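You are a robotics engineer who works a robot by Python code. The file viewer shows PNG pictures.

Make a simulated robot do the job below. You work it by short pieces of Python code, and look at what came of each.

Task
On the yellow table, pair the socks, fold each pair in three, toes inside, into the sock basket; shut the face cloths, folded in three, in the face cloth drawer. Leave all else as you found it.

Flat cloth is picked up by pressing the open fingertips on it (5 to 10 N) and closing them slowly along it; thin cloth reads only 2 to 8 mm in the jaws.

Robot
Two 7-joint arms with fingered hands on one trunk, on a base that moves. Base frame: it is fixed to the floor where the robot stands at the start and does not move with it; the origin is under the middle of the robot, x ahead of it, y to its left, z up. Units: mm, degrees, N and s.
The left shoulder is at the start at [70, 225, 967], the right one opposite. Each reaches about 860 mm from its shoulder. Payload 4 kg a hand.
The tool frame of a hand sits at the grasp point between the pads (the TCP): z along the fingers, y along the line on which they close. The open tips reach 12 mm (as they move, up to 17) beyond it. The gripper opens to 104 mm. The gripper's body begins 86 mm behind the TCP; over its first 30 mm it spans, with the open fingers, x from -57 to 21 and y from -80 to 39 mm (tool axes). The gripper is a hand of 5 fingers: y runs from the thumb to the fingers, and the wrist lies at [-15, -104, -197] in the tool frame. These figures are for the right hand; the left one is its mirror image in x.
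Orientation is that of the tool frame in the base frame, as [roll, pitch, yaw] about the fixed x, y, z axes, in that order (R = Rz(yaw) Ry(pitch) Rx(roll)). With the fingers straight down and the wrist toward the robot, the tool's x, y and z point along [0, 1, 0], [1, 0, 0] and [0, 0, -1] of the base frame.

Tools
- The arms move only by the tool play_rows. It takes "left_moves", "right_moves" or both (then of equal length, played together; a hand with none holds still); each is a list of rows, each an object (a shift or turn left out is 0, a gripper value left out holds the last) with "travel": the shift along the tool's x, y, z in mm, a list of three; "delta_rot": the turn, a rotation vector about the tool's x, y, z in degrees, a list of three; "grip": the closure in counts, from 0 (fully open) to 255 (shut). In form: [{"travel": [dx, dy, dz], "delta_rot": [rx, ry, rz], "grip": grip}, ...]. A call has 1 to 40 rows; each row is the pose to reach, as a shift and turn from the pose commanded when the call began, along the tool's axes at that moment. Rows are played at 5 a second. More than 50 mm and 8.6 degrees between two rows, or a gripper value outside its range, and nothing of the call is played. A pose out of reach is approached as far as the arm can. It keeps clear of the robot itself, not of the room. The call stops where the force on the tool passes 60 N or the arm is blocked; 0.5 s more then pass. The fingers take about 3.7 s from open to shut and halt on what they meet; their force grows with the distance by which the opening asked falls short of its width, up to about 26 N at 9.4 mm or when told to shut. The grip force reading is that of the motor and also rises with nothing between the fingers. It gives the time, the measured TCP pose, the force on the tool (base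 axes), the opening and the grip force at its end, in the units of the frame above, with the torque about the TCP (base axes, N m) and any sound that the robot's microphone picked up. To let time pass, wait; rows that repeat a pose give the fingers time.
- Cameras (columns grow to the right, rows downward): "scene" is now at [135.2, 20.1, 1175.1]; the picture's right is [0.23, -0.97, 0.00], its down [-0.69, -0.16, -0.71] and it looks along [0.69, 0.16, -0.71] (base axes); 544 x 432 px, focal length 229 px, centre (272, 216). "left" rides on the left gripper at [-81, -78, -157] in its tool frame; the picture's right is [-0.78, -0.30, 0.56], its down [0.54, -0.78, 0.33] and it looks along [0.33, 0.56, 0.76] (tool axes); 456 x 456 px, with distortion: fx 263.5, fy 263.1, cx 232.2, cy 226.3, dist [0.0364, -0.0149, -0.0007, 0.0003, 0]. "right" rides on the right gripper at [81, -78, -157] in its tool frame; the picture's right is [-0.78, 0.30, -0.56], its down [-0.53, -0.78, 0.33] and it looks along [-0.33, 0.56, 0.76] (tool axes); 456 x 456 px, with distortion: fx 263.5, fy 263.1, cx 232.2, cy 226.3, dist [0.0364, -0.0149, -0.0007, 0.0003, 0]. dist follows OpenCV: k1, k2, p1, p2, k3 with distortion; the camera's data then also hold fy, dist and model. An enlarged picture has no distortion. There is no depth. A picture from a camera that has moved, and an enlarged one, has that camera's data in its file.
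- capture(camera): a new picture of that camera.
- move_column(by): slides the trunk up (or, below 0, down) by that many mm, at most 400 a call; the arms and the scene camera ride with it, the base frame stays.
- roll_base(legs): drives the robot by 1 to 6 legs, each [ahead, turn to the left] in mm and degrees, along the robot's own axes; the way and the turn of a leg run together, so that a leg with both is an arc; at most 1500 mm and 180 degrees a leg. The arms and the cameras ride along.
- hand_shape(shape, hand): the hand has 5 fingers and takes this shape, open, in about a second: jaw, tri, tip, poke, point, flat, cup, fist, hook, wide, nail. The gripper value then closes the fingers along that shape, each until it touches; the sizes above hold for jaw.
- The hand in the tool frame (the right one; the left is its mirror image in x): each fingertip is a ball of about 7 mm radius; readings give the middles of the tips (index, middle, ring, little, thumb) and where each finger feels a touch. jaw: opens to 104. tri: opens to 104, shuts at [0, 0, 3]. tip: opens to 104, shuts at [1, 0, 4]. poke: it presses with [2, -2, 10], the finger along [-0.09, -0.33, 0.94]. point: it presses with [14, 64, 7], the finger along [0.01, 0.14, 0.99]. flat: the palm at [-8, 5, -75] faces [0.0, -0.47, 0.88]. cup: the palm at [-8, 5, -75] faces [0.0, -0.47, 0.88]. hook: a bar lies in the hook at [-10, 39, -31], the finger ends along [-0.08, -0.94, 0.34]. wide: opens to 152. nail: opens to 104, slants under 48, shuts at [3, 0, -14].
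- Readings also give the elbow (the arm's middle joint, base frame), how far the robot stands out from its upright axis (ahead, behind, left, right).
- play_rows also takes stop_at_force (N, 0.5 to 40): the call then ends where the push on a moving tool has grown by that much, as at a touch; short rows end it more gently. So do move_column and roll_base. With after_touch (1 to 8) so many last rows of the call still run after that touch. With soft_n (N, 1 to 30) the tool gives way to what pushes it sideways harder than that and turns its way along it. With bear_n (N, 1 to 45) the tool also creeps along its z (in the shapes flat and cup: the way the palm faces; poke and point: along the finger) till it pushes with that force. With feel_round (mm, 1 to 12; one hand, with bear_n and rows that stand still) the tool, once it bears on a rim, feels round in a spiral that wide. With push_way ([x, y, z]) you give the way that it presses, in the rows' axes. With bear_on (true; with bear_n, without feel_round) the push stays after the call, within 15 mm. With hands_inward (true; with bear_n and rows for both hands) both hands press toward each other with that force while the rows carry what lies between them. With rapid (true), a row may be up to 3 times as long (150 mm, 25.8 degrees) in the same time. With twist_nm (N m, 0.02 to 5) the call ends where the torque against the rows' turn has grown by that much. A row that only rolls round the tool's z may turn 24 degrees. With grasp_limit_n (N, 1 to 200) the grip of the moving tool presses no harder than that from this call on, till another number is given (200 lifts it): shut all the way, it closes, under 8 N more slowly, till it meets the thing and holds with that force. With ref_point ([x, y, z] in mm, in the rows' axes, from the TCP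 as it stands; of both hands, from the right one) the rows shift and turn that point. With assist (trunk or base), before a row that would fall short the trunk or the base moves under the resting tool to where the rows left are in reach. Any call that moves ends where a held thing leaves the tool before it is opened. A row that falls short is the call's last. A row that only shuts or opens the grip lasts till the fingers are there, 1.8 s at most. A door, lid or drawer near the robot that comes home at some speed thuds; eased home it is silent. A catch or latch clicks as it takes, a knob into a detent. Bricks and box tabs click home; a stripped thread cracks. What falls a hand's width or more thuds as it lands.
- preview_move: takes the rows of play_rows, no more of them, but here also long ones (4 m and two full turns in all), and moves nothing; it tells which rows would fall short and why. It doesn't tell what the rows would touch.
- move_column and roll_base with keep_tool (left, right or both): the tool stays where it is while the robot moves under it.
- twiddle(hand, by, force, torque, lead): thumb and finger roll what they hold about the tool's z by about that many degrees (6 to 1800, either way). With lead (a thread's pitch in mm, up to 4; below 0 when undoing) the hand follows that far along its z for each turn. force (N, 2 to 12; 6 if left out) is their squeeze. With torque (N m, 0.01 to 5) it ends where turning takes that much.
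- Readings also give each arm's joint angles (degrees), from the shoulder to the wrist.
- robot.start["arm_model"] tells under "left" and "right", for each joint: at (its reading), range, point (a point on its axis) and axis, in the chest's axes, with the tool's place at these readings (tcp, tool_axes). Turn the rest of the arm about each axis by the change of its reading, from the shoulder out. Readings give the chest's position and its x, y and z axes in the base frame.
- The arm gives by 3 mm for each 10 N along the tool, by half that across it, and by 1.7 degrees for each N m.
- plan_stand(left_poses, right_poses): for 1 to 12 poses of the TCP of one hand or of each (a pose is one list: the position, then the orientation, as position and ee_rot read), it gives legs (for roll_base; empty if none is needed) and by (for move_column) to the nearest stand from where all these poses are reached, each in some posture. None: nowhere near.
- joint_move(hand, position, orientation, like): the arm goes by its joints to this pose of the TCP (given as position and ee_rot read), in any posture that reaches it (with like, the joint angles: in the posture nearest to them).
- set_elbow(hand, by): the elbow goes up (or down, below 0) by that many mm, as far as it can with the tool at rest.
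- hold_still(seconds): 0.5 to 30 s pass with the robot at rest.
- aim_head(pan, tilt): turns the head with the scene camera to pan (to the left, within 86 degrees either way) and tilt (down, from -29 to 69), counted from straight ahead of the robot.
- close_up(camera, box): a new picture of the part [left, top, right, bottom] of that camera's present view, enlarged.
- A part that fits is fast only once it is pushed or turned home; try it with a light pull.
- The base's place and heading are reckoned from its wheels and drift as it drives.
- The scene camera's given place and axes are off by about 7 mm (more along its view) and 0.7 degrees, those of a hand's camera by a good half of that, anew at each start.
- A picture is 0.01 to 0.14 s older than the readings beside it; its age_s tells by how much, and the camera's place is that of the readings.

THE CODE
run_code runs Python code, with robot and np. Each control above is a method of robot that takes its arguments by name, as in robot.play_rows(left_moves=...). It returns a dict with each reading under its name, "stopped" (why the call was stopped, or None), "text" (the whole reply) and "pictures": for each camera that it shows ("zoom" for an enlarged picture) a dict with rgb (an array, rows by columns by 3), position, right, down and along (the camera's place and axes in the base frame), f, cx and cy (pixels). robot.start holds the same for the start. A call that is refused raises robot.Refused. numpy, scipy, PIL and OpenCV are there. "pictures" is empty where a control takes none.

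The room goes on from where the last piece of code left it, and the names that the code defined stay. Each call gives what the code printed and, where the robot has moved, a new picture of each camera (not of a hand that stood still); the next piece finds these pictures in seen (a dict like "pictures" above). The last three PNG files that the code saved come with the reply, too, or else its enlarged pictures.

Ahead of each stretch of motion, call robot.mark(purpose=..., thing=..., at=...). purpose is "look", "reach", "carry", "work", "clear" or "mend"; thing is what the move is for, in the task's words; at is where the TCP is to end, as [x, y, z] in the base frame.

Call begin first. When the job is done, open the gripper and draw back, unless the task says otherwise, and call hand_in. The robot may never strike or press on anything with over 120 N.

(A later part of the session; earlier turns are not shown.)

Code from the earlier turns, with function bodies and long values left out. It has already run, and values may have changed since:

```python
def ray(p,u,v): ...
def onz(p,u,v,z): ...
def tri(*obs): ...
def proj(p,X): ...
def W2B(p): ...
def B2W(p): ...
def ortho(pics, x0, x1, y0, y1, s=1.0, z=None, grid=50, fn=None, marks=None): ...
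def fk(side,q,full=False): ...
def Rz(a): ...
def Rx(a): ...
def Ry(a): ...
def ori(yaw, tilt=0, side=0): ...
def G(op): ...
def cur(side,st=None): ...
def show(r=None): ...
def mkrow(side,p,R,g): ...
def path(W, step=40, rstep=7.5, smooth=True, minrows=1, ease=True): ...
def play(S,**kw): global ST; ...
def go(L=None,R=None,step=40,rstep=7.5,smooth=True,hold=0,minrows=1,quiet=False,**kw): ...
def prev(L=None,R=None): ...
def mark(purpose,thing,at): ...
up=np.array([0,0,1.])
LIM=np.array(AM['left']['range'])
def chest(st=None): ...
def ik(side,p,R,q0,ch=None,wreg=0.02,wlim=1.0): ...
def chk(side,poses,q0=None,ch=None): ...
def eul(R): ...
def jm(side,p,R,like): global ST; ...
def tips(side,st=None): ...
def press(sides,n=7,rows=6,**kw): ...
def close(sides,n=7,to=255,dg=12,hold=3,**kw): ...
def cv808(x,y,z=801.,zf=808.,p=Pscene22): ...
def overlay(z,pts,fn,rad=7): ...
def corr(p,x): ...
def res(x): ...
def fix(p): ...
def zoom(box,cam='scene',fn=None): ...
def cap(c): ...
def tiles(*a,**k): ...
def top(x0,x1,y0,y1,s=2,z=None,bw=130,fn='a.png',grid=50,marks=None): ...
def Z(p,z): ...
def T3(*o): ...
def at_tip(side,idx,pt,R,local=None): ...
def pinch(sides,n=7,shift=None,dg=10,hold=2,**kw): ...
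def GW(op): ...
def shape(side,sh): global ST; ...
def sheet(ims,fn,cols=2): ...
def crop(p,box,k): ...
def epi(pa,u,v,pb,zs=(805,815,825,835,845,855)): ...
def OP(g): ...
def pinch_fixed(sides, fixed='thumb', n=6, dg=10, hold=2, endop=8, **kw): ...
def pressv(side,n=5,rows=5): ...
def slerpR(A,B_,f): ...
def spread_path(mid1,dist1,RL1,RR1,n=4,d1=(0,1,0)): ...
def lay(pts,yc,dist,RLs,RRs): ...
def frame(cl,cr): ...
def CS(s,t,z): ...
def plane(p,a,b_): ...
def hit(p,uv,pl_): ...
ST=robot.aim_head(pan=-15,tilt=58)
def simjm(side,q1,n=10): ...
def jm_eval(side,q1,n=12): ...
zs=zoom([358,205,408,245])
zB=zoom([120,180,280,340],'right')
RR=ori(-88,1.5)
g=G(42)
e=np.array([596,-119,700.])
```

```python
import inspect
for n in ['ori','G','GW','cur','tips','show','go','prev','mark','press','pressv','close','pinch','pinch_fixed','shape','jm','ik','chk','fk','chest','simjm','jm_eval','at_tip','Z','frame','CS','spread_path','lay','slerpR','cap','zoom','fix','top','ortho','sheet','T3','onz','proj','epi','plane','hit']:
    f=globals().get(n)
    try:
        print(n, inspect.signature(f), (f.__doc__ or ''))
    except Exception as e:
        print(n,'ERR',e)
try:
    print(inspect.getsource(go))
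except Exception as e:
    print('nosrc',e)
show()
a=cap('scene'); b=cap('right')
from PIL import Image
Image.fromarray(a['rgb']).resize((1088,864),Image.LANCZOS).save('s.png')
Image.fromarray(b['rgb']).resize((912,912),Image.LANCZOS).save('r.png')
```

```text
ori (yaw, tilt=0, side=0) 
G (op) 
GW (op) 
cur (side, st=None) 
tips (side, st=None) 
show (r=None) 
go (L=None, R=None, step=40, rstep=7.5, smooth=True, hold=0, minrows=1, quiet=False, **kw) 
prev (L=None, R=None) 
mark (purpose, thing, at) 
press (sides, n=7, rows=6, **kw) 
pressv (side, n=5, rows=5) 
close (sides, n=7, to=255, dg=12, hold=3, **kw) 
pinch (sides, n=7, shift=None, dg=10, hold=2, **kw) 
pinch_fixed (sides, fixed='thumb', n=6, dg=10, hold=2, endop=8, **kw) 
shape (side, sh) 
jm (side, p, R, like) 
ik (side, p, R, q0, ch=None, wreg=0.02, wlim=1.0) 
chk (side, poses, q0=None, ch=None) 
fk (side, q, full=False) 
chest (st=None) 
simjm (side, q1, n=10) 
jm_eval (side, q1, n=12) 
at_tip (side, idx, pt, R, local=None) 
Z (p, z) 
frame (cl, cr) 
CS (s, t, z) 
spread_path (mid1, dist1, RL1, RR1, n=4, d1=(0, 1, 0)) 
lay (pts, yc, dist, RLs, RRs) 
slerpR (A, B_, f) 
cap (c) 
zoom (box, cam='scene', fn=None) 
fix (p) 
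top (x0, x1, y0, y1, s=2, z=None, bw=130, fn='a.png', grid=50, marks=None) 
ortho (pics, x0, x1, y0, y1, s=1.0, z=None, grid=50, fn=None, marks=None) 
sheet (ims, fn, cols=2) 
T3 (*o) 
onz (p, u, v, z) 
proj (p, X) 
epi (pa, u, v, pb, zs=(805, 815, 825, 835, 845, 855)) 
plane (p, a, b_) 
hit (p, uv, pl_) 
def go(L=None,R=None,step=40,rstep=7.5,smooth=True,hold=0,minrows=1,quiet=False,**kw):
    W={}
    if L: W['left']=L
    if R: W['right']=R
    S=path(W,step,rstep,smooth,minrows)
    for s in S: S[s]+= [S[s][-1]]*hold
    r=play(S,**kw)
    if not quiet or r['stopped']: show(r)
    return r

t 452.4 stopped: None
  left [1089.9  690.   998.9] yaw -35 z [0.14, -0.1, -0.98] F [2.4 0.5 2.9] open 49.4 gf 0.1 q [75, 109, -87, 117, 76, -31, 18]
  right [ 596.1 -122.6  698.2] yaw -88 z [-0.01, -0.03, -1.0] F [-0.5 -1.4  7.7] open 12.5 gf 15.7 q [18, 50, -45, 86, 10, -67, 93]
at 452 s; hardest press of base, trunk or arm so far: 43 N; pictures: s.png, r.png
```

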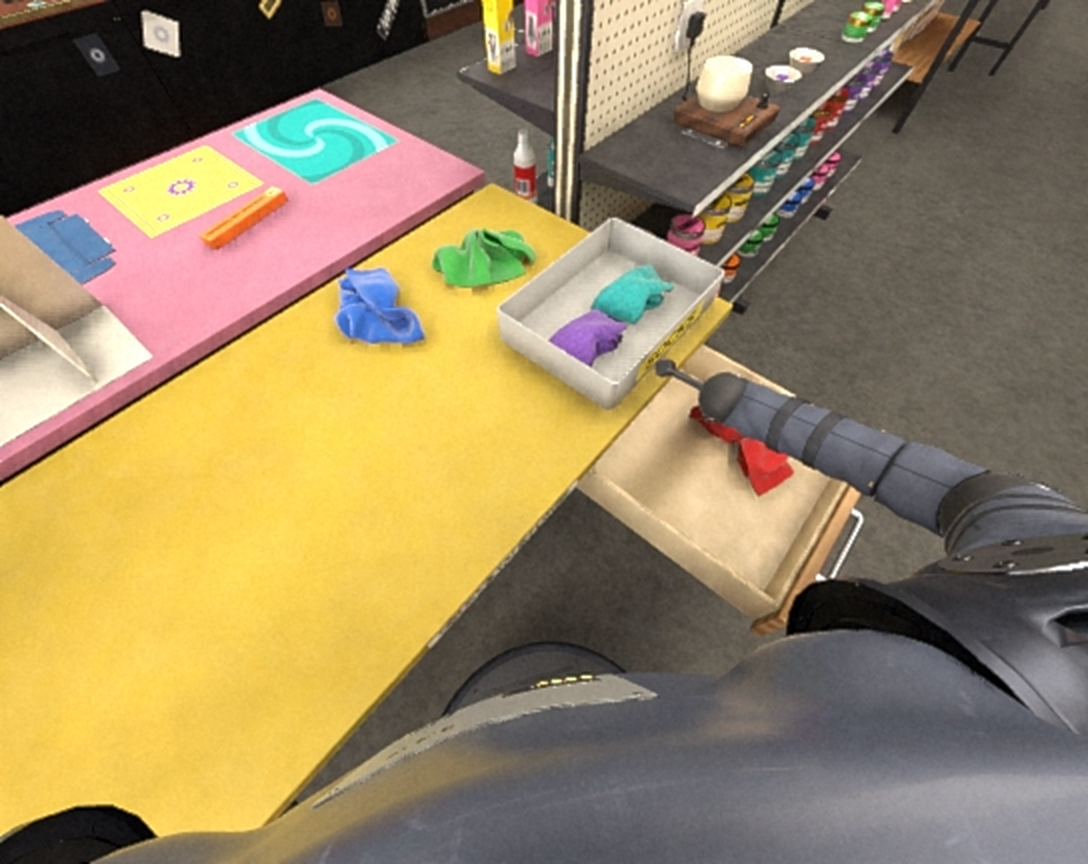

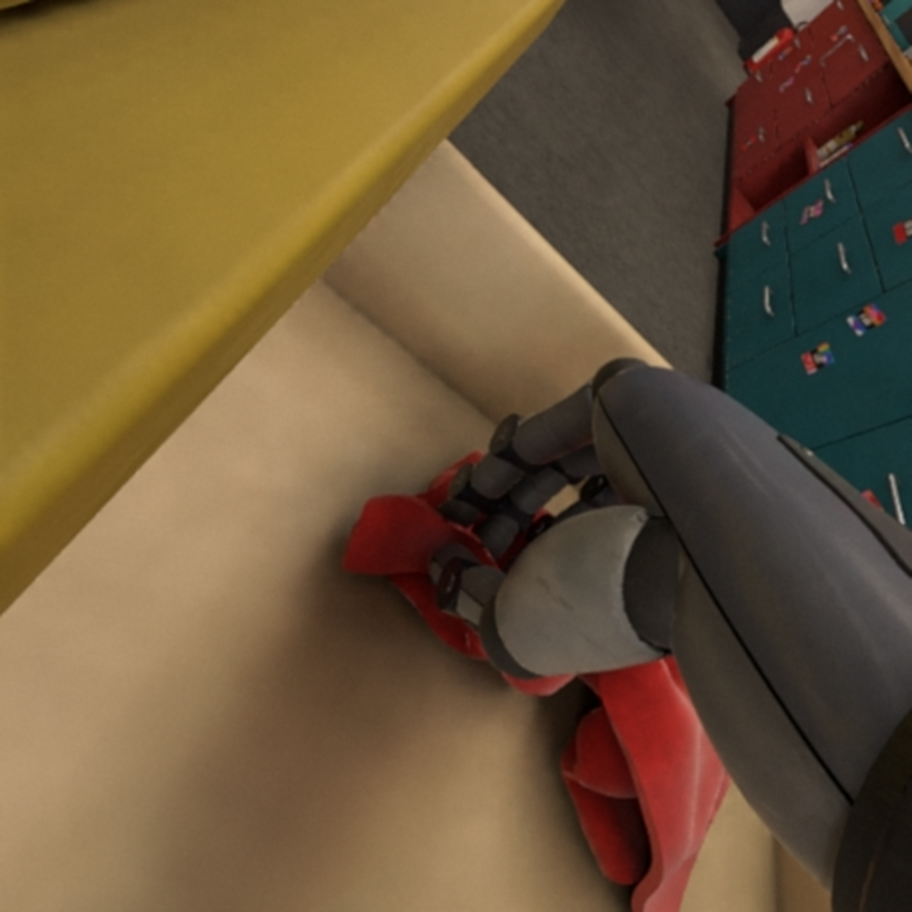

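```python
print(LIM, ST.keys())
print(chest())
```

```text
[[ -66.  170.]
 [ -23.  147.]
 [-147.  147.]
 [   2.  144.]
 [-164.  164.]
 [-115.  115.]
 [-172.  172.]] dict_keys(['stopped', 'text', 'clock', 'left_position', 'left_ee_rot', 'left_ft_force', 'left_mean force', 'left_wrist_torque', 'left_opening', 'left_grasp_force', 'left_shape', 'left_fingertips', 'left_joint angles', 'left_elbow', 'right_position', 'right_ee_rot', 'right_ft_force', 'right_mean force', 'right_wrist_torque', 'right_opening', 'right_grasp_force', 'right_shape', 'right_fingertips', 'right_joint angles', 'right_elbow', "right joints allow a turn about the tool's z of", 'trunk travel left (down, up)', 'robot x, y, heading', 'stands out', 'chest position', 'chest axes', 'head pan, tilt', 'hardest press of base, trunk or arm so far', 'pictures'])
(array([ 450.5,  527.2, 1216.5]), array([[ 0.8,  0.6, -0. ],
       [-0.6,  0.8,  0. ],
       [ 0. , -0. ,  1. ]]))
at 452 s; hardest press of base, trunk or arm so far: 43 N; pictures: none, as the robot has not moved
```

```python
def axis(st=None):
    st=st or ST;x,y,h=st['robot x, y, heading'];return B2W([x,y,0]),h-19.6
print(axis(),ST['stands out'],ST['trunk travel left (down, up)'])
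def relW(p,R,h=None):
    a,h0=axis();h=h0 if h is None else h
    return a+Rz(h)@(np.array(p,float)-a),Rz(h)@R
WR=[((590,-120,740),ori(-88,2)),((570,-115,880),ori(-85,8)),((580,-105,1080),ori(-72,22)),((630,-75,1230),ori(-55,32)),((760,10,1262),ori(-32,32)),relW((1080,440,1255),ori(25,32))]
chk('right',WR)
pl,Rl=cur('left')
pL,RL=relW((965,560,1075),ori(50,0,-72))
WL=[(pl+(pL-pl)*f,slerpR(Rl,RL,f)) for f in (.02,.1,.3,.55,.8,1)]
chk('left',WL)
prev(WL,WR)
```

```text
(array([450. , 529.7,   0. ]), -35.5) [540.0, 270.0, 600.0, 550.0] [-712.0, 228.0]
right [ 590 -120  740] q [ 17  56 -43  94  13 -71  93] err 0.0 margin 44 elbow [ 282.   46. 1032.]
right [ 570 -115  880] q [ 18  72 -38 117  20 -82  94] err 0.0 margin 27 elbow [ 237.   22. 1113.]
right [ 580 -105 1080] q [ 29  89 -27 134  32 -84  84] err 0.0 margin 10 elbow [ 204.   21. 1211.]
right [ 630  -75 1230] q [ 54  78 -21 133  44 -88  58] err 0.0 margin 11 elbow [ 247.    0. 1188.]
right [ 760   10 1262] q [ 72  54 -34 125  47 -88  46] err 0.0 margin 19 elbow [ 388.  -24. 1170.]
right [ 911.   91. 1255.] q [ 76  33 -43 105  47 -73  32] err 0.0 margin 39 elbow [ 508.    5. 1164.]
left [1086.  681. 1000.] q [ 75 109 -87 118  75 -31  21] err 0.0 margin 26 elbow [ 755.  978. 1240.]
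left [1070.  647. 1007.] q [ 77 108 -89 123  67 -31  36] err 0.0 margin 21 elbow [ 759.  977. 1235.]
left [1029.  560. 1022.] q [ 85 102 -96 134  43 -35  76] err 0.0 margin 10 elbow [ 786.  965. 1219.]
left [ 978.  451. 1041.] q [ 79  86 -95 143  14 -53 126] err 0.0 margin 1 elbow [ 864.  911. 1206.]
left [ 927.  342. 1060.] q [ 65  57 -85 143  -1 -82 150] err 0.0 margin 1 elbow [ 939.  780. 1135.]
left [ 887.  255. 1075.] q [ 53  31 -76 134 -15 -97 153] err 0.0 margin 10 elbow [ 918.  655. 1042.]
left hand would fall short: row 5 (row 5: joint 4 at its end (1 is at the shoulder); short by 100.0 mm and 17.0 degrees; another posture of the arm reaches the last pose; with assist the robot looks for a place from which the rows are in reach)
left fingertips at the last pose, as now bent (base frame): [[779.0, 551.0, 1079.0], [776.0, 555.0, 1063.0], [772.0, 563.0, 1049.0], [764.0, 577.0, 1039.0], [723.0, 517.0, 1074.0]]
right fingertips at the last pose, as now bent (base frame): [[840.0, 395.0, 1260.0], [841.0, 378.0, 1260.0], [840.0, 360.0, 1260.0], [836.0, 345.0, 1272.0], [824.0, 388.0, 1254.0]]
at 452 s; hardest press of base, trunk or arm so far: 43 N; pictures: scene
```

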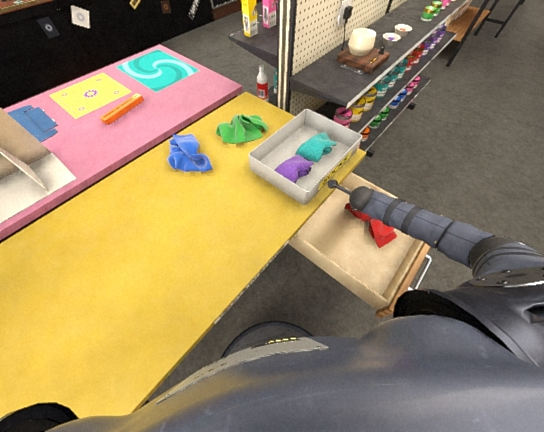

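```python
mark('mend','red face cloth',WR[-1][0])
r=go(R=WR,step=36,grasp_limit_n=16)
print(r['text'][:300])
```

```text
t 458.1 stopped: None
  left [1090.   689.4  998.9] yaw -35 z [0.14, -0.1, -0.98] F [ 0.6 -1.4 -2.5] open 49.4 gf 0.0 q [75, 109, -87, 117, 76, -31, 18]
  right [ 907.4   88.  1254.9] yaw -11 z [0.53, -0.09, -0.84] F [-2.2 -0.5  2.3] open 5.8 gf 16.4 q [73, 30, -37, 106, 45, -76, 29]
clock: 458.1
left_position: [795.6, 1015.1, 998.9]
left_ee_rot: [169.7, 0.2, 74.8]
left_ft_force: [1.0, -1.1, -2.5]
left_wrist_torque: [-0.01, -0.12, 0.13]
left_opening: 49.4
left_grasp_force: 0.0
left_shape: jaw
left_fingertips: [[-5.7, 32.8, 3.8], [10.3, 32.3, 4.7], [26.9, 32.5, 0.1], [42.0, 34.8,
at 458 s; hardest press of base, trunk or arm so far: 43 N; pictures: scene, right
```

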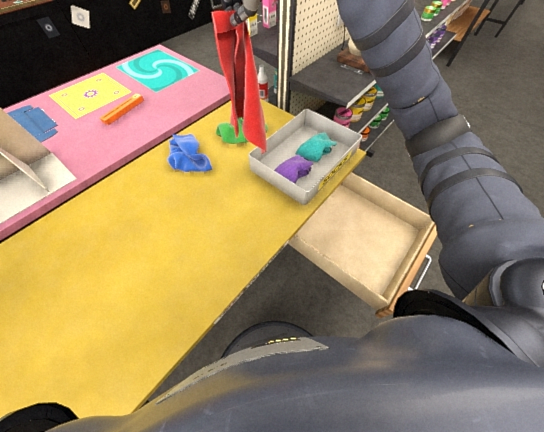

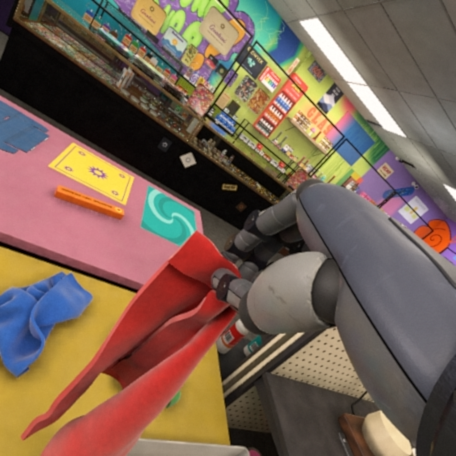

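```python
z0=zoom([170,0,320,170],'scene'); z1=cap('right')
mark('carry','red face cloth',(1080,440,1255))
ST=robot.roll_base(legs=[[0,35.5]],keep_tool='left');show();print(axis())
ST=robot.aim_head(pan=0,tilt=52)
a=cap('scene')
u=proj(a,W2B([1080,440,1080]))[0][0];print(u)
z2=zoom([int(u[0]-80),max(0,int(u[1]-100)),int(u[0]+80),max(0,int(u[1]-100))+200],'scene')
sheet([z0['rgb'],z2['rgb']],'a.png')
```

```text
t 467.3 stopped: None
  left [1087.3  698.4  999. ] yaw -34 z [0.14, -0.1, -0.98] F [ 1.3 -0.2 -0.1] open 49.4 gf 0.1 q [79, 48, -82, 94, 72, -44, 15]
  right [1078.7  443.5 1255.7] yaw 26 z [0.48, 0.24, -0.85] F [-1.2  0.8  1. ] open 5.4 gf 16.1 q [73, 30, -38, 106, 46, -76, 30]
(array([447.6, 527.3,   0. ]), 0.5999999999999979)
[308.1 140.9]
at 469 s; hardest press of base, trunk or arm so far: 43 N; pictures: scene, right, left, a.png
```

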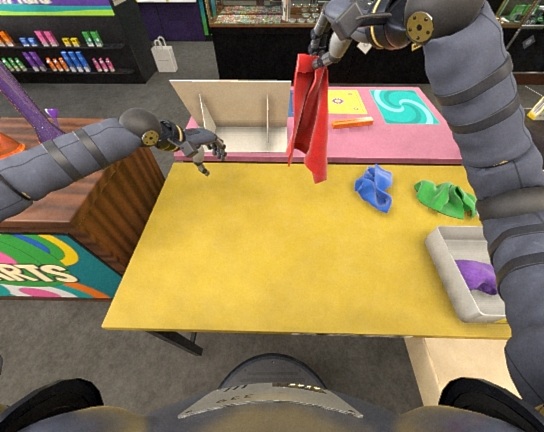

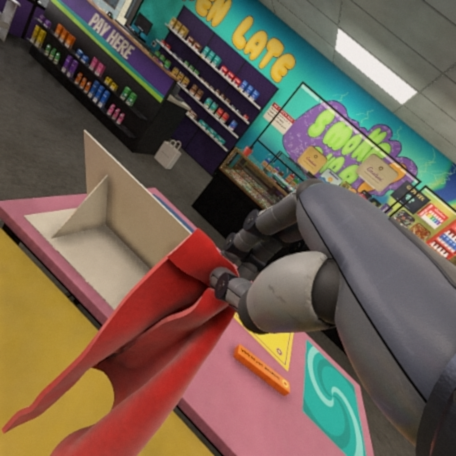

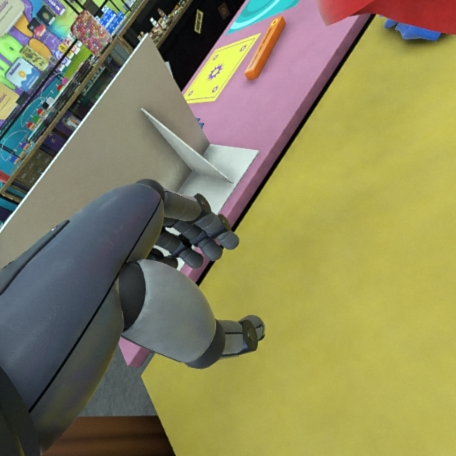

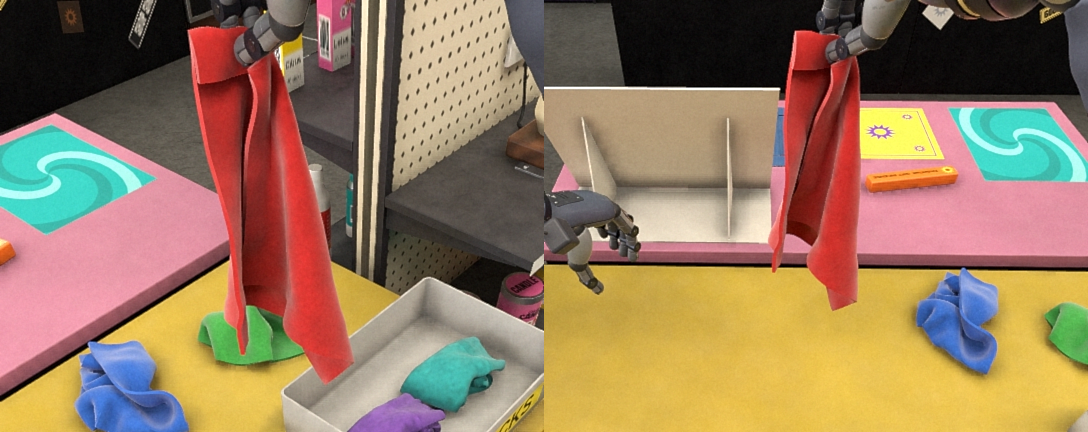

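```python
zs=zoom([262,40,362,200],'scene'); pr_=cap('right'); zr=zoom([0,210,260,456],'right'); pl_=cap('left')
Image.fromarray(zs['rgb']).resize((zs['rgb'].shape[1]*2,zs['rgb'].shape[0]*2),Image.LANCZOS).save('a.png')
Image.fromarray(zr['rgb']).resize((zr['rgb'].shape[1]*2,zr['rgb'].shape[0]*2),Image.LANCZOS).save('b.png')
print(zs['rgb'].shape,zr['rgb'].shape)
```

```text
(432, 544, 3) (456, 456, 3)
at 471 s; hardest press of base, trunk or arm so far: 43 N; pictures: a.png, b.png
```

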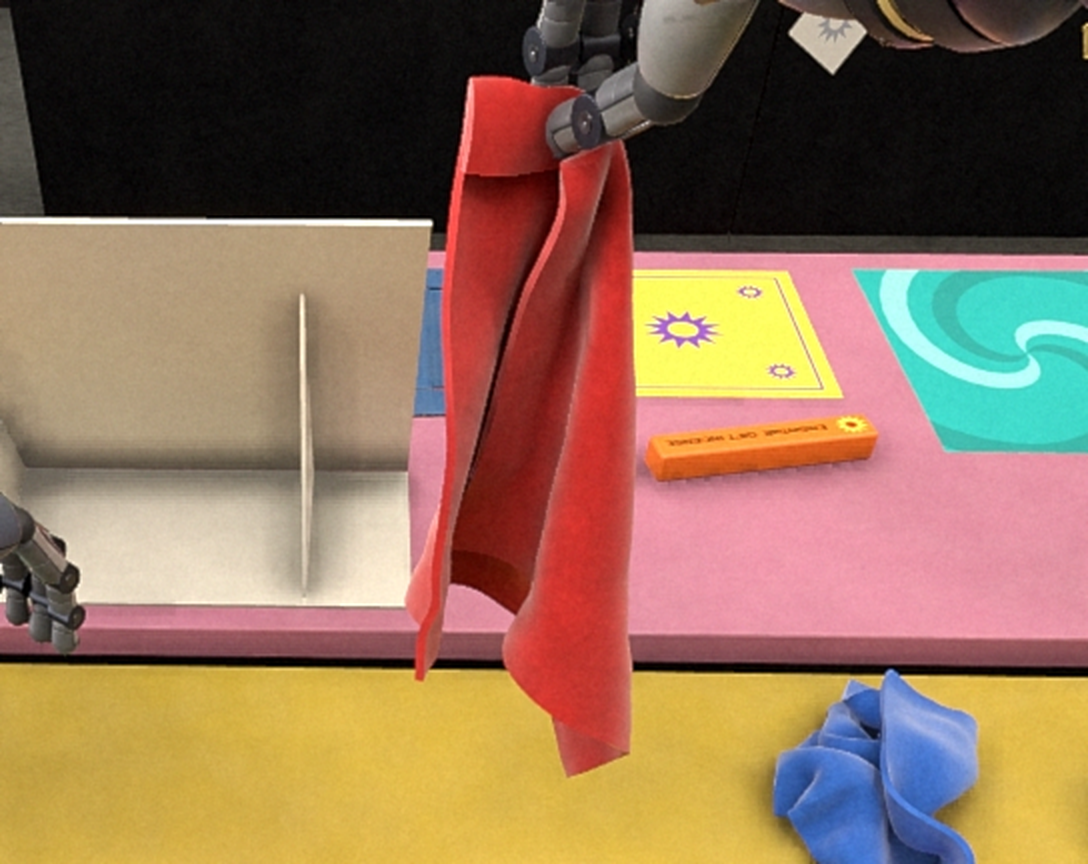

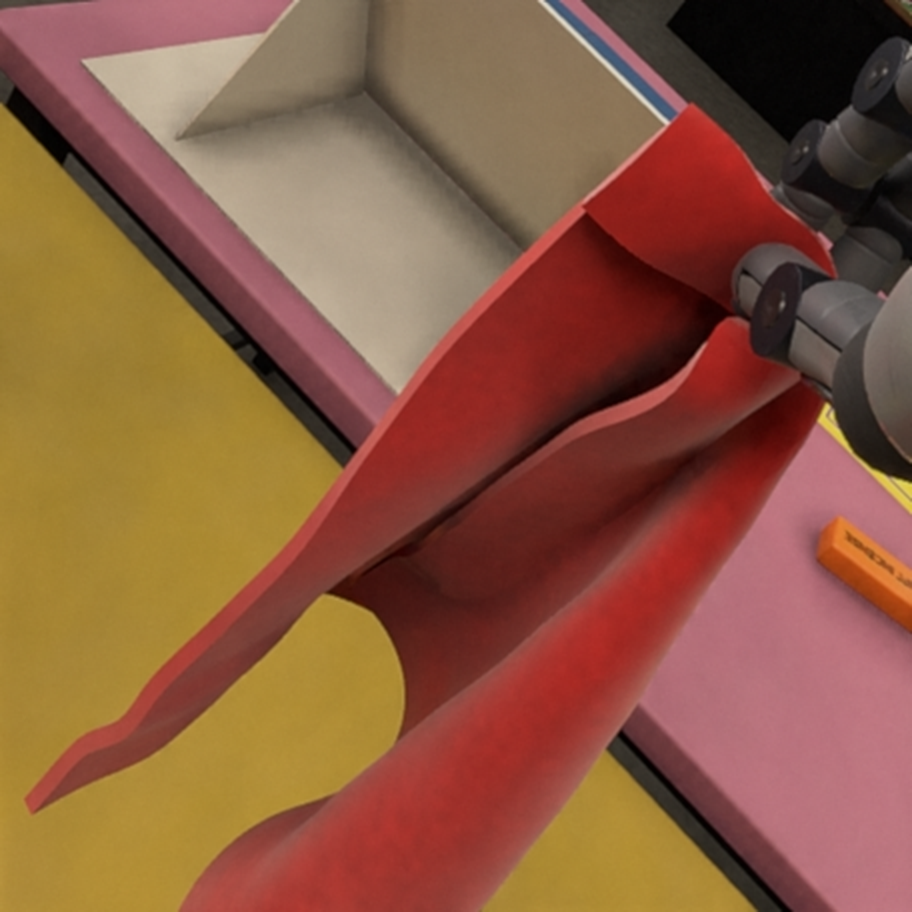

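```python
B_=T3((zs,420/2,680/2),(zr,32/2,806/2))
A_=T3((zs,466/2,174/2),(zr,584/2,208/2))
top_=T3((zs,470/2,78/2),(zr,692/2,104/2))
print(cur('right')[0])
# points on the AB edge
for (u,v) in [(130,705),(300,545),(400,400),(500,290)]:
    print((u,v),[ (z,np.round(np.array(q)*2)) for z,q,_ in epi(zr,u/2,v/2,zs,zs=(1040,1070,1100,1130,1160,1190,1220))])
Image.fromarray(pl_['rgb']).resize((912,912)).save('c.png')
```

```text
[1024.9  487.9 1044. ] [0.7, 0.7]
[1053.8  481.9 1246.9] [0.9, 0.9]
[1068.6  481.6 1270.8] [1.5, 1.5]
[1078.9  443.  1255.2]
(130, 705) [(1040, array([412., 650.])), (1070, array([424., 616.])), (1100, array([440., 580.])), (1130, array([456., 538.])), (1160, array([474., 490.])), (1190, array([494., 436.])), (1220, array([520., 372.]))]
(300, 545) [(1040, array([400., 576.])), (1070, array([412., 548.])), (1100, array([426., 516.])), (1130, array([442., 480.])), (1160, array([462., 440.])), (1190, array([482., 392.])), (1220, array([508., 336.]))]
(400, 400) [(1040, array([362., 506.])), (1070, array([374., 482.])), (1100, array([390., 456.])), (1130, array([408., 424.])), (1160, array([428., 390.])), (1190, array([452., 348.])), (1220, array([478., 300.]))]
(500, 290) [(1040, array([336., 428.])), (1070, array([350., 408.])), (1100, array([364., 386.])), (1130, array([382., 362.])), (1160, array([404., 332.])), (1190, array([428., 298.])), (1220, array([456., 258.]))]
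at 471 s; hardest press of base, trunk or arm so far: 43 N; pictures: c.png
```

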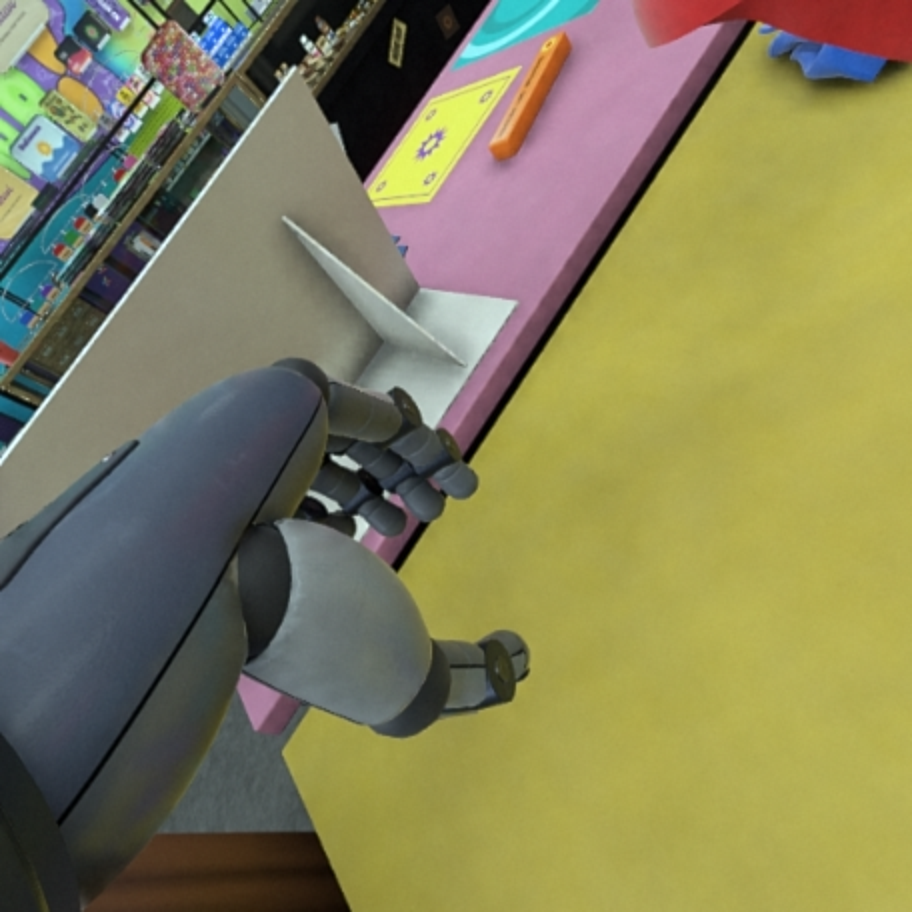

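```python
pr,Rr=cur('right');pl,Rl=cur('left')
for pR,yw,yl in [((1110,470,1255),-19,42),((1120,450,1255),-10,48),((1100,440,1255),-25,35)]:
    print('---',pR,yw,yl)
    chk('right',[(np.array(pR),ori(yw,32))])
    Bn=np.array(pR)+Rz(yw-26)@(B_-pr);RL=ori(yl,0,-72);g=Bn+RL[:,2]*18+[0,0,25]
    pre=g-RL[:,2]*90
    chk('left',[((pl+pre)/2,slerpR(Rl,RL,.5)),(pre,RL),(g,RL)])
```

```text
--- (1110, 470, 1255) -19 42
right [1110  470 1255] q [  87   11  -59   91   12 -107   63] err 0.0 margin 8 elbow [ 851.  261. 1209.]
left [1073.  645. 1045.] q [ 53  47 -54 109  37 -45  75] err 0.0 margin 35 elbow [ 711.  986. 1085.]
left [1058.  591. 1091.] q [ 33  22 -37 120  -3 -67 118] err 0.0 margin 24 elbow [696. 869. 964.]
left [1115.  527. 1063.] q [ 37  11 -41 102 -11 -60 120] err 0.0 margin 34 elbow [726. 806. 966.]
--- (1120, 450, 1255) -10 48
right [1120  450 1255] q [ 83  17 -53  95  15 -98  55] err 0.0 margin 17 elbow [ 844.  228. 1189.]
left [1070.  631. 1045.] q [ 50  44 -52 112  30 -50  79] err 0.0 margin 32 elbow [ 714.  972. 1066.]
left [1052.  564. 1091.] q [ 33  15 -42 119 -15 -75 122] err 0.0 margin 25 elbow [705. 828. 955.]
left [1115.  507. 1063.] q [ 38   6 -44  99 -20 -66 125] err 0.0 margin 29 elbow [732. 774. 966.]
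--- (1100, 440, 1255) -25 35
right [1100  440 1255] q [  89   14  -61   93   13 -112   67] err 0.0 margin 3 elbow [ 849.  244. 1219.]
left [1075.  632. 1045.] q [ 57  47 -58 107  43 -43  71] err 0.0 margin 37 elbow [ 721.  984. 1096.]
left [1062.  566. 1091.] q [ 35  23 -38 117   3 -61 115] err 0.0 margin 27 elbow [705. 871. 972.]
left [1111.  496. 1063.] q [ 39  11 -43 100  -5 -55 116] err 0.0 margin 34 elbow [733. 803. 971.]
at 471 s; hardest press of base, trunk or arm so far: 43 N; pictures: none, as the robot has not moved
```

```python
pR=np.array([1110,445,1255.]);yw=-10;RL=ori(48,0,-72)
Bn=pR+Rz(yw-26)@(B_-pr);g=Bn+RL[:,2]*18+[0,0,25];pre=g-RL[:,2]*100
print(Bn,g,pre)
r=prev([(pre,RL)],[(pR,ori(yw,32))])
mark('reach','red face cloth corner',g)
r=go(L=[(pre,RL,G(44))],R=[(pR,ori(yw,32))],step=30,rstep=7.5,hold=2)
a=cap('scene');u=proj(a,W2B(Bn+[0,0,40]))[0][0]
zs=zoom([int(u[0]-50),int(u[1]-45),int(u[0]+50),int(u[1]+45)],'scene');pl_=cap('left');pr_=cap('right')
u=proj(pl_,W2B(Bn+[0,0,30]))[0][0];print(u)
zl=zoom([int(u[0]-100),max(0,int(u[1]-100)),int(u[0]+100),max(0,int(u[1]-100))+200],'left')
sheet([zs['rgb'],zl['rgb']],'a.png')
```

```text
[1092.7  513.1 1043.8] [1105.4  501.6 1063.2] [1034.8  565.2 1094.1]
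every row is in reach
left fingertips at the last pose, as now bent (base frame): [[803.0, 907.0, 1099.0], [798.0, 909.0, 1083.0], [790.0, 913.0, 1069.0], [776.0, 921.0, 1058.0], [775.0, 848.0, 1093.0]]
right fingertips at the last pose, as now bent (base frame): [[910.0, 801.0, 1259.0], [906.0, 783.0, 1257.0], [906.0, 765.0, 1259.0], [904.0, 751.0, 1270.0], [895.0, 798.0, 1255.0]]
t 474.3 stopped: None
  left [1034.7  565.1 1094.1] yaw 48 z [0.71, -0.63, -0.31] F [ 1.6 -0.9 -0.9] open 43.6 gf 0.2 q [42, 23, -53, 123, -12, -81, 134]
  right [1109.4  445.2 1255.7] yaw -10 z [0.52, -0.09, -0.85] F [-0.6  0.1 -0.1] open 5.3 gf 16.2 q [81, 17, -51, 98, 14, -101, 54]
[284.1 289.6]
at 475 s; hardest press of base, trunk or arm so far: 43 N; pictures: scene, right, left, a.png
```

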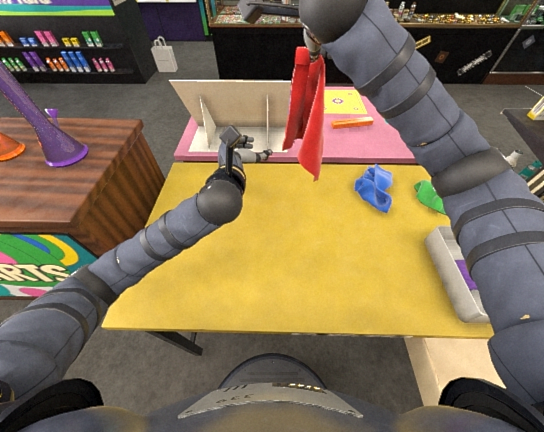

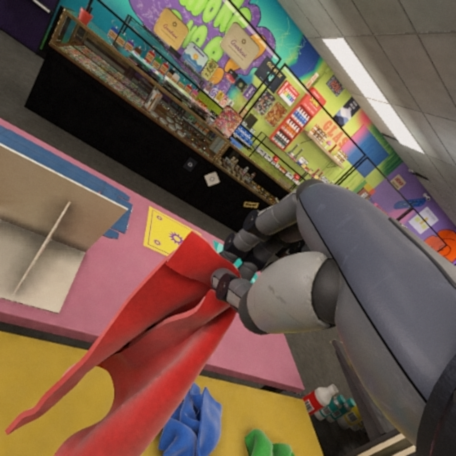

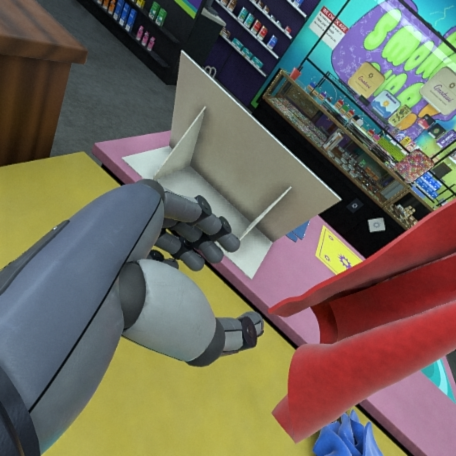

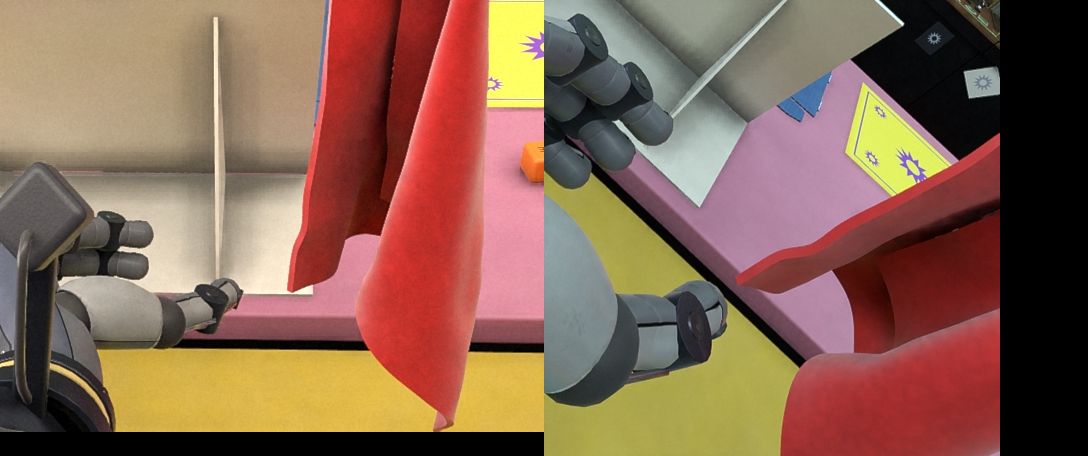

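```python
B_=T3((zs,290,290),(zl,738-544,279),(pr_,7,431))
B2=T3((zs,290,290),(zl,738-544,279))
def trace(pa,uv,pb,poly):
    # point of polyline (in pb) lying on the epipolar line of uv (in pa)
    best=None
    poly=np.array(poly,float)
    for a_,b_ in zip(poly[:-1],poly[1:]):
        for f in np.linspace(0,1,30):
            q=a_+(b_-a_)*f;X,e=tri((pa,*uv),(pb,*q));e=float(np.sum(e))
            if best is None or e<best[0]: best=(e,B2W(X),q)
    return best
for uv in [(805-544,245),(860-544,213),(930-544,175)]:
    print('AB',trace(zl,uv,zs,[(290,290),(291,262),(303,232),(306,190),(315,130),(328,0)]))
for uv in [(780-544,293),(832-544,272)]:
    print('BC',trace(zl,uv,zs,[(290,290),(315,286),(335,275),(346,240),(380,235)]))
print(tips('left'))
```

```text
[1089.9  506.5 1041.6] [3.3, 2.0, 4.3]
[1097.1  502.7 1036. ] [1.1, 1.1]
AB (0.2, array([1101.1,  496.9, 1073.6]), array([303.4, 226.2]))
AB (0.0, array([1100. ,  495.8, 1103.5]), array([307.9, 177.6]))
AB (0.4, array([1099.8,  493.3, 1135. ]), array([315.9, 121. ]))
BC (0.4, array([1119. ,  475.9, 1029.7]), array([335., 275.]))
BC (1.6, array([1168.8,  445.5, 1024.3]), array([380., 235.]))
[[1059.   584.  1098.4]
 [1054.4  586.2 1082.8]
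 [1048.7  592.9 1068.6]
 [1038.2  604.9 1058.1]
 [1016.2  540.7 1093.3]]
at 475 s; hardest press of base, trunk or arm so far: 43 N; pictures: none, as the robot has not moved
```

```python
fl=T3((zs,358,308),(zl,797-544,372))
g=np.array([1111,486,1058.]);RL=ori(45,0,-72)
print('flute in tool frame',RL.T@(fl-g))
if (RL.T@(fl-g))[1]<-38:
    mark('reach','red face cloth corner',g)
    go(L=[(g-RL[:,2]*45,RL),(g,RL,G(38))],step=28)
    zl=zoom([184,190,384,390],'left')
    close(['left'],n=0,grasp_limit_n=14,dg=14,hold=2)
    zl2=zoom([184,190,384,390],'left')
    sheet([zl['rgb'],zl2['rgb']],'a.png')
```

```text
[1073.9  465.4 1041.3] [1.0, 1.0]
flute in tool frame [ 19.5 -40.8  -6. ]
t 476.7 stopped: None
  left [1110.2  485.1 1057.9] yaw 45 z [0.67, -0.67, -0.31] F [-0.6 -0.6 -1.1] open 37.9 gf 0.1 q [47, 12, -57, 98, -15, -67, 137]
  right [1109.5  445.  1255.5] yaw -10 z [0.52, -0.09, -0.85] F [-1.9 -0.8  0.5] open 5.3 gf 15.6 q [81, 17, -51, 98, 14, -101, 54]
t 480.9 stopped: None
  left [1110.4  485.2 1057.7] yaw 45 z [0.67, -0.67, -0.31] F [-1.2 -0.7 -0.5] open 6.8 gf 14.0 q [47, 12, -57, 98, -15, -67, 137]
  right [1109.5  445.1 1255.5] yaw -10 z [0.52, -0.09, -0.85] F [-1.9 -0.8  0.4] open 5.3 gf 16.5 q [81, 17, -51, 98, 14, -101, 54]
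at 481 s; hardest press of base, trunk or arm so far: 43 N; pictures: scene, left, a.png
```

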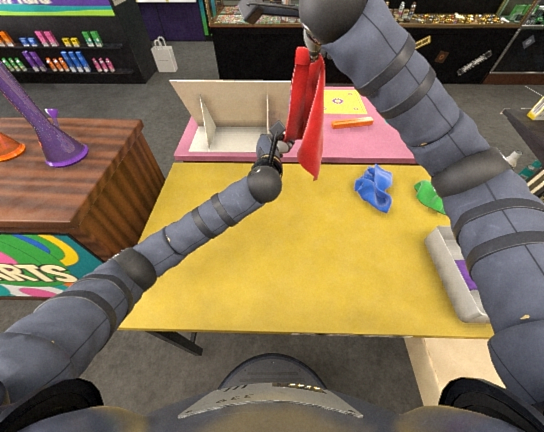

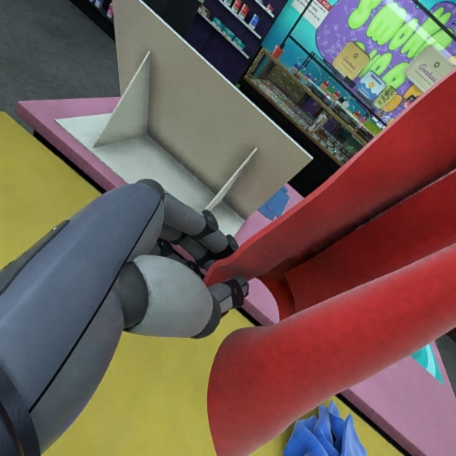

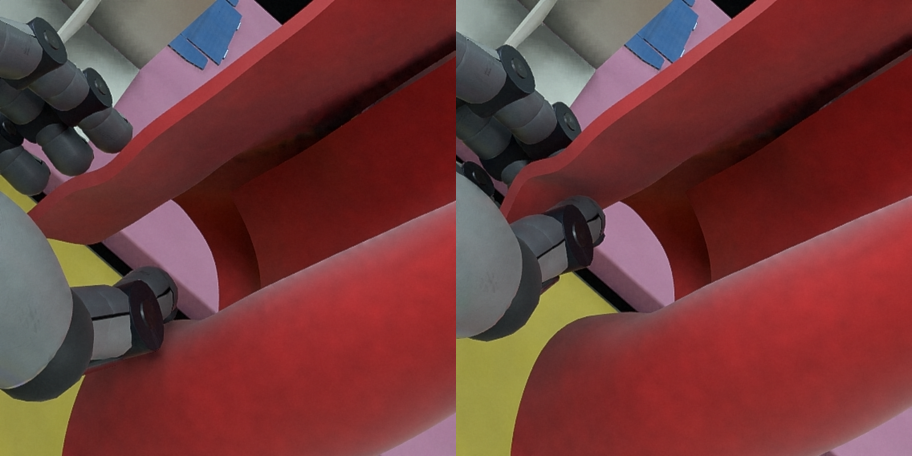

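```python
pl,Rl=cur('left');pr,Rr=cur('right')
RLf=ori(0,28)
WL=[((1105,545,1110),slerpR(Rl,RLf,.45)),((1095,560,1190),slerpR(Rl,RLf,.85)),((1085,530,1235),RLf)]
WR=[((1100,385,1235),ori(-8,30)),((1085,345,1190),ori(-8,22)),((1070,320,1150),ori(-12,12,15))]
for a_,b_ in zip(WL,WR): print(np.linalg.norm(np.array(a_[0])-b_[0]))
chk('left',WL);chk('right',WR)
r=prev(WL,WR)
```

```text
203.100960115899
215.23243250030885
227.04625079485456
left [1105  545 1110] q [ 63  23 -61 106   8 -77 104] err 0.0 margin 38 elbow [ 798.  868. 1086.]
left [1095  560 1190] q [ 82  22 -64 102  25 -88  75] err 0.0 margin 27 elbow [ 828.  862. 1184.]
left [1085  530 1235] q [ 93  15 -68  96  31 -92  66] err 0.0 margin 23 elbow [ 839.  825. 1239.]
right [1100  385 1235] q [ 78  28 -48 105  21 -97  52] err 0.0 margin 18 elbow [ 820.  166. 1166.]
right [1085  345 1190] q [ 75  36 -48 108  30 -97  53] err 0.0 margin 18 elbow [ 797.  127. 1157.]
right [1070  320 1150] q [ 66  43 -40 109  44 -89  59] err 0.0 margin 26 elbow [ 760.   89. 1130.]
every row is in reach
left fingertips at the last pose, as now bent (base frame): [[858.0, 861.0, 1237.0], [852.0, 877.0, 1238.0], [841.0, 891.0, 1237.0], [833.0, 905.0, 1250.0], [842.0, 862.0, 1233.0]]
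right fingertips at the last pose, as now bent (base frame): [[916.0, 670.0, 1150.0], [913.0, 653.0, 1146.0], [913.0, 635.0, 1144.0], [915.0, 619.0, 1152.0], [900.0, 665.0, 1151.0]]
at 481 s; hardest press of base, trunk or arm so far: 43 N; pictures: scene
```

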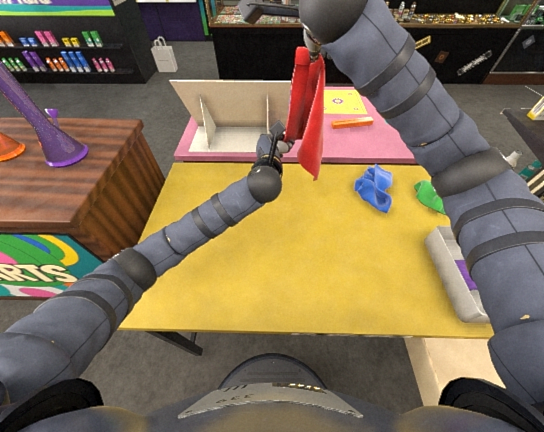

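```python
def hpts(side,p,R):
    sx=1 if side=='right' else -1
    L=np.array([[sx*81,-78,-157],[sx*-15,-104,-197],[sx*-15,-50,-130],[sx*-15,0,-70],[0,0,0]])
    return p+L@R.T
HR=np.array([25,49,45,42,15])
def gap(WL,WR):
    S=path({'left':WL,'right':WR});out=[]
    for a_,b_ in zip(S['left'],S['right']):
        A=hpts('left',a_[0],a_[1]);B=hpts('right',b_[0],b_[1])
        D=np.linalg.norm(A[:,None]-B[None],axis=2)-HR[:,None]-HR[None]
        out.append((round(D.min()),round(np.linalg.norm(a_[0]-b_[0]))))
    print('gap,dist',out)
RLf=ori(-10,28)
WL=[((1105,545,1110),slerpR(Rl,RLf,.5)),((1095,545,1185),slerpR(Rl,RLf,.95)),((1085,520,1225),RLf)]
WR=[((1100,392,1240),ori(0,30)),((1088,342,1200),ori(10,26)),((1080,322,1180),ori(10,22))]
gap(WL,WR)
mark('mend','red face cloth',WL[-1][0])
r=go(L=WL,R=WR,step=34)
mark('clear','red face cloth',(1040,290,1170))
r=go(R=[((1080,322,1180),ori(10,22),G(40)),((1045,290,1170),ori(0,15,15),G(44))],hold=3)
a=cap('scene');u=proj(a,W2B([1085,500,1080]))[0][0]
zs=zoom([int(u[0]-60),int(u[1]-85),int(u[0]+60),int(u[1]+75)],'scene')
Image.fromarray(zs['rgb']).resize((1088,864),Image.LANCZOS).save('a.png')
```

```text
gap,dist [(103, 201), (99, 201), (89, 201), (80, 202), (72, 202), (65, 201), (58, 199), (51, 196), (46, 195), (43, 196), (45, 201), (43, 203), (42, 203)]
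t 484.2 stopped: None
  left [1085.9  520.1 1224.7] yaw -10 z [0.46, -0.08, -0.88] F [-0.6 -1.6  1.2] open 6.0 gf 13.9 q [92, 18, -68, 98, 36, -82, 61]
  right [1080.9  322.6 1180.5] yaw 10 z [0.37, 0.07, -0.93] F [-1.9  2.8  1.7] open 5.2 gf 16.1 q [66, 43, -36, 108, 44, -82, 33]
t 489.2 stopped: None
  left [1085.9  519.6 1224.6] yaw -10 z [0.46, -0.08, -0.88] F [-1.1  1.6  0.6] open 6.0 gf 14.0 q [92, 19, -68, 98, 36, -82, 61]
  right [1044.8  289.3 1169.3] yaw 4 z [0.25, 0.25, -0.93] F [ 0.2 -0.8  0.7] open 42.0 gf 0.1 q [59, 49, -27, 111, 55, -85, 42]
at 490 s; hardest press of base, trunk or arm so far: 43 N; pictures: scene, right, left, a.png
```

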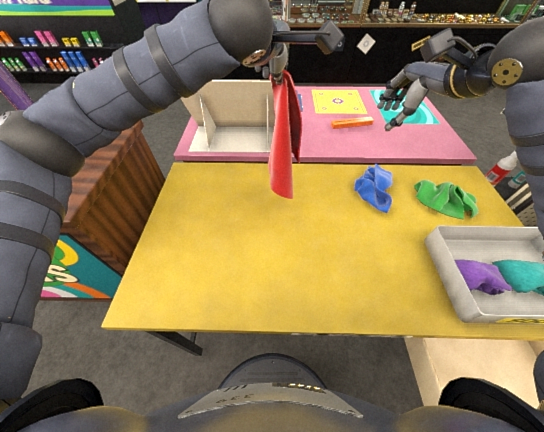

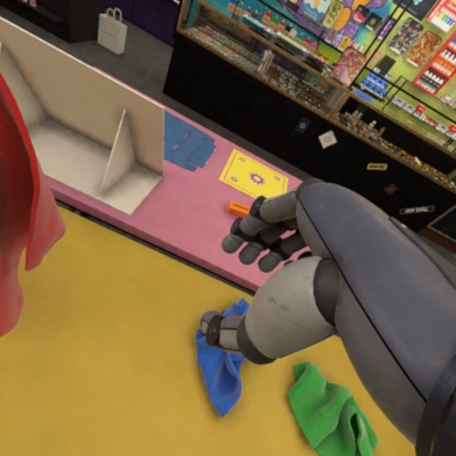

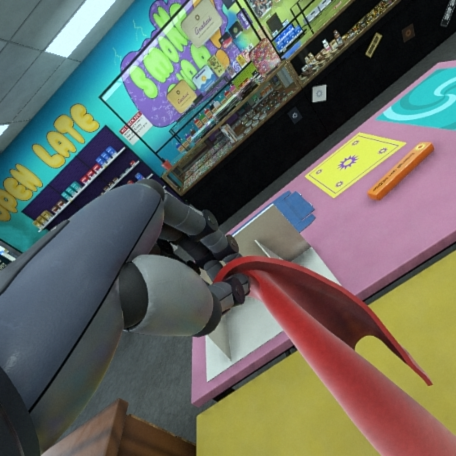

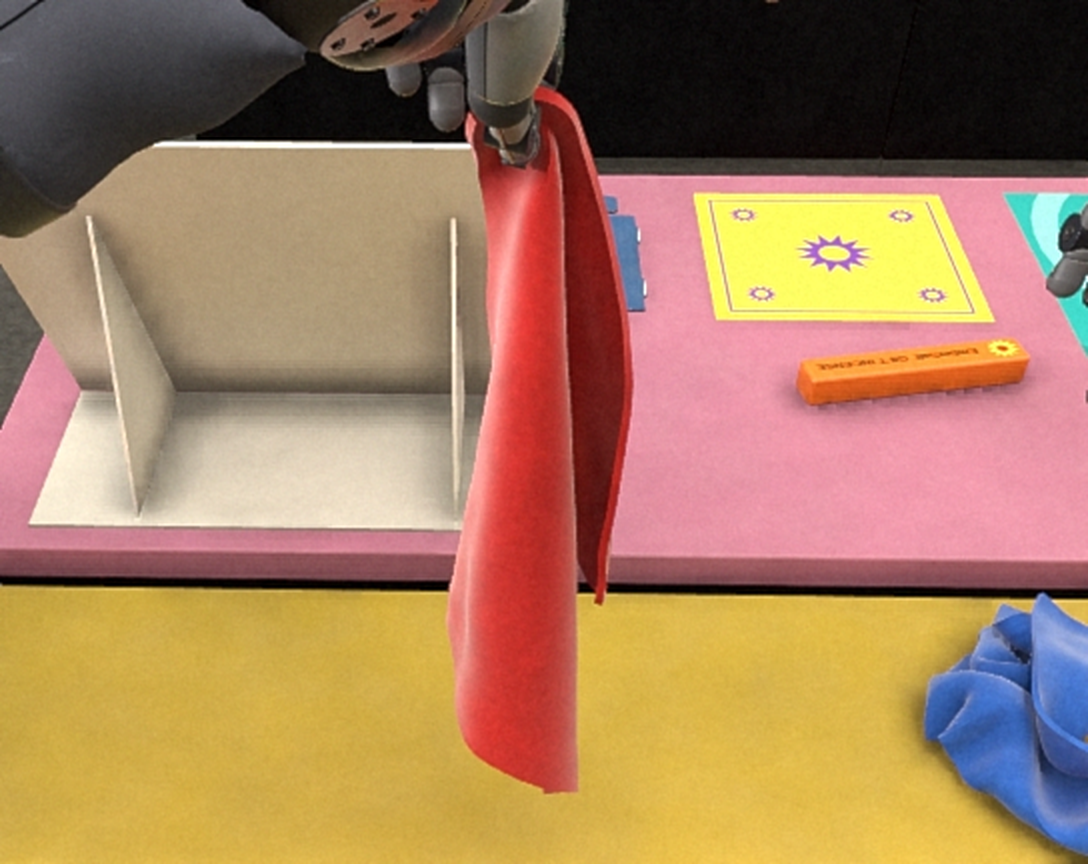

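```python
pl_=cap('left');pr_=cap('right')
A_=T3((zs,300,301),(pl_,431,384),(pr_,27,269))
A2=T3((pl_,431,384),(pr_,27,269))
zr=zoom([0,150,140,350],'right');zl=zoom([300,270,456,426],'left')
sheet([zr['rgb'],zl['rgb']],'a.png')
```

```text
[1067.3  465.7 1010.1] [4.7, 5.4, 0.8]
[1061.2  460.4 1023.6] [0.4, 0.4]
at 493 s; hardest press of base, trunk or arm so far: 43 N; pictures: a.png
```

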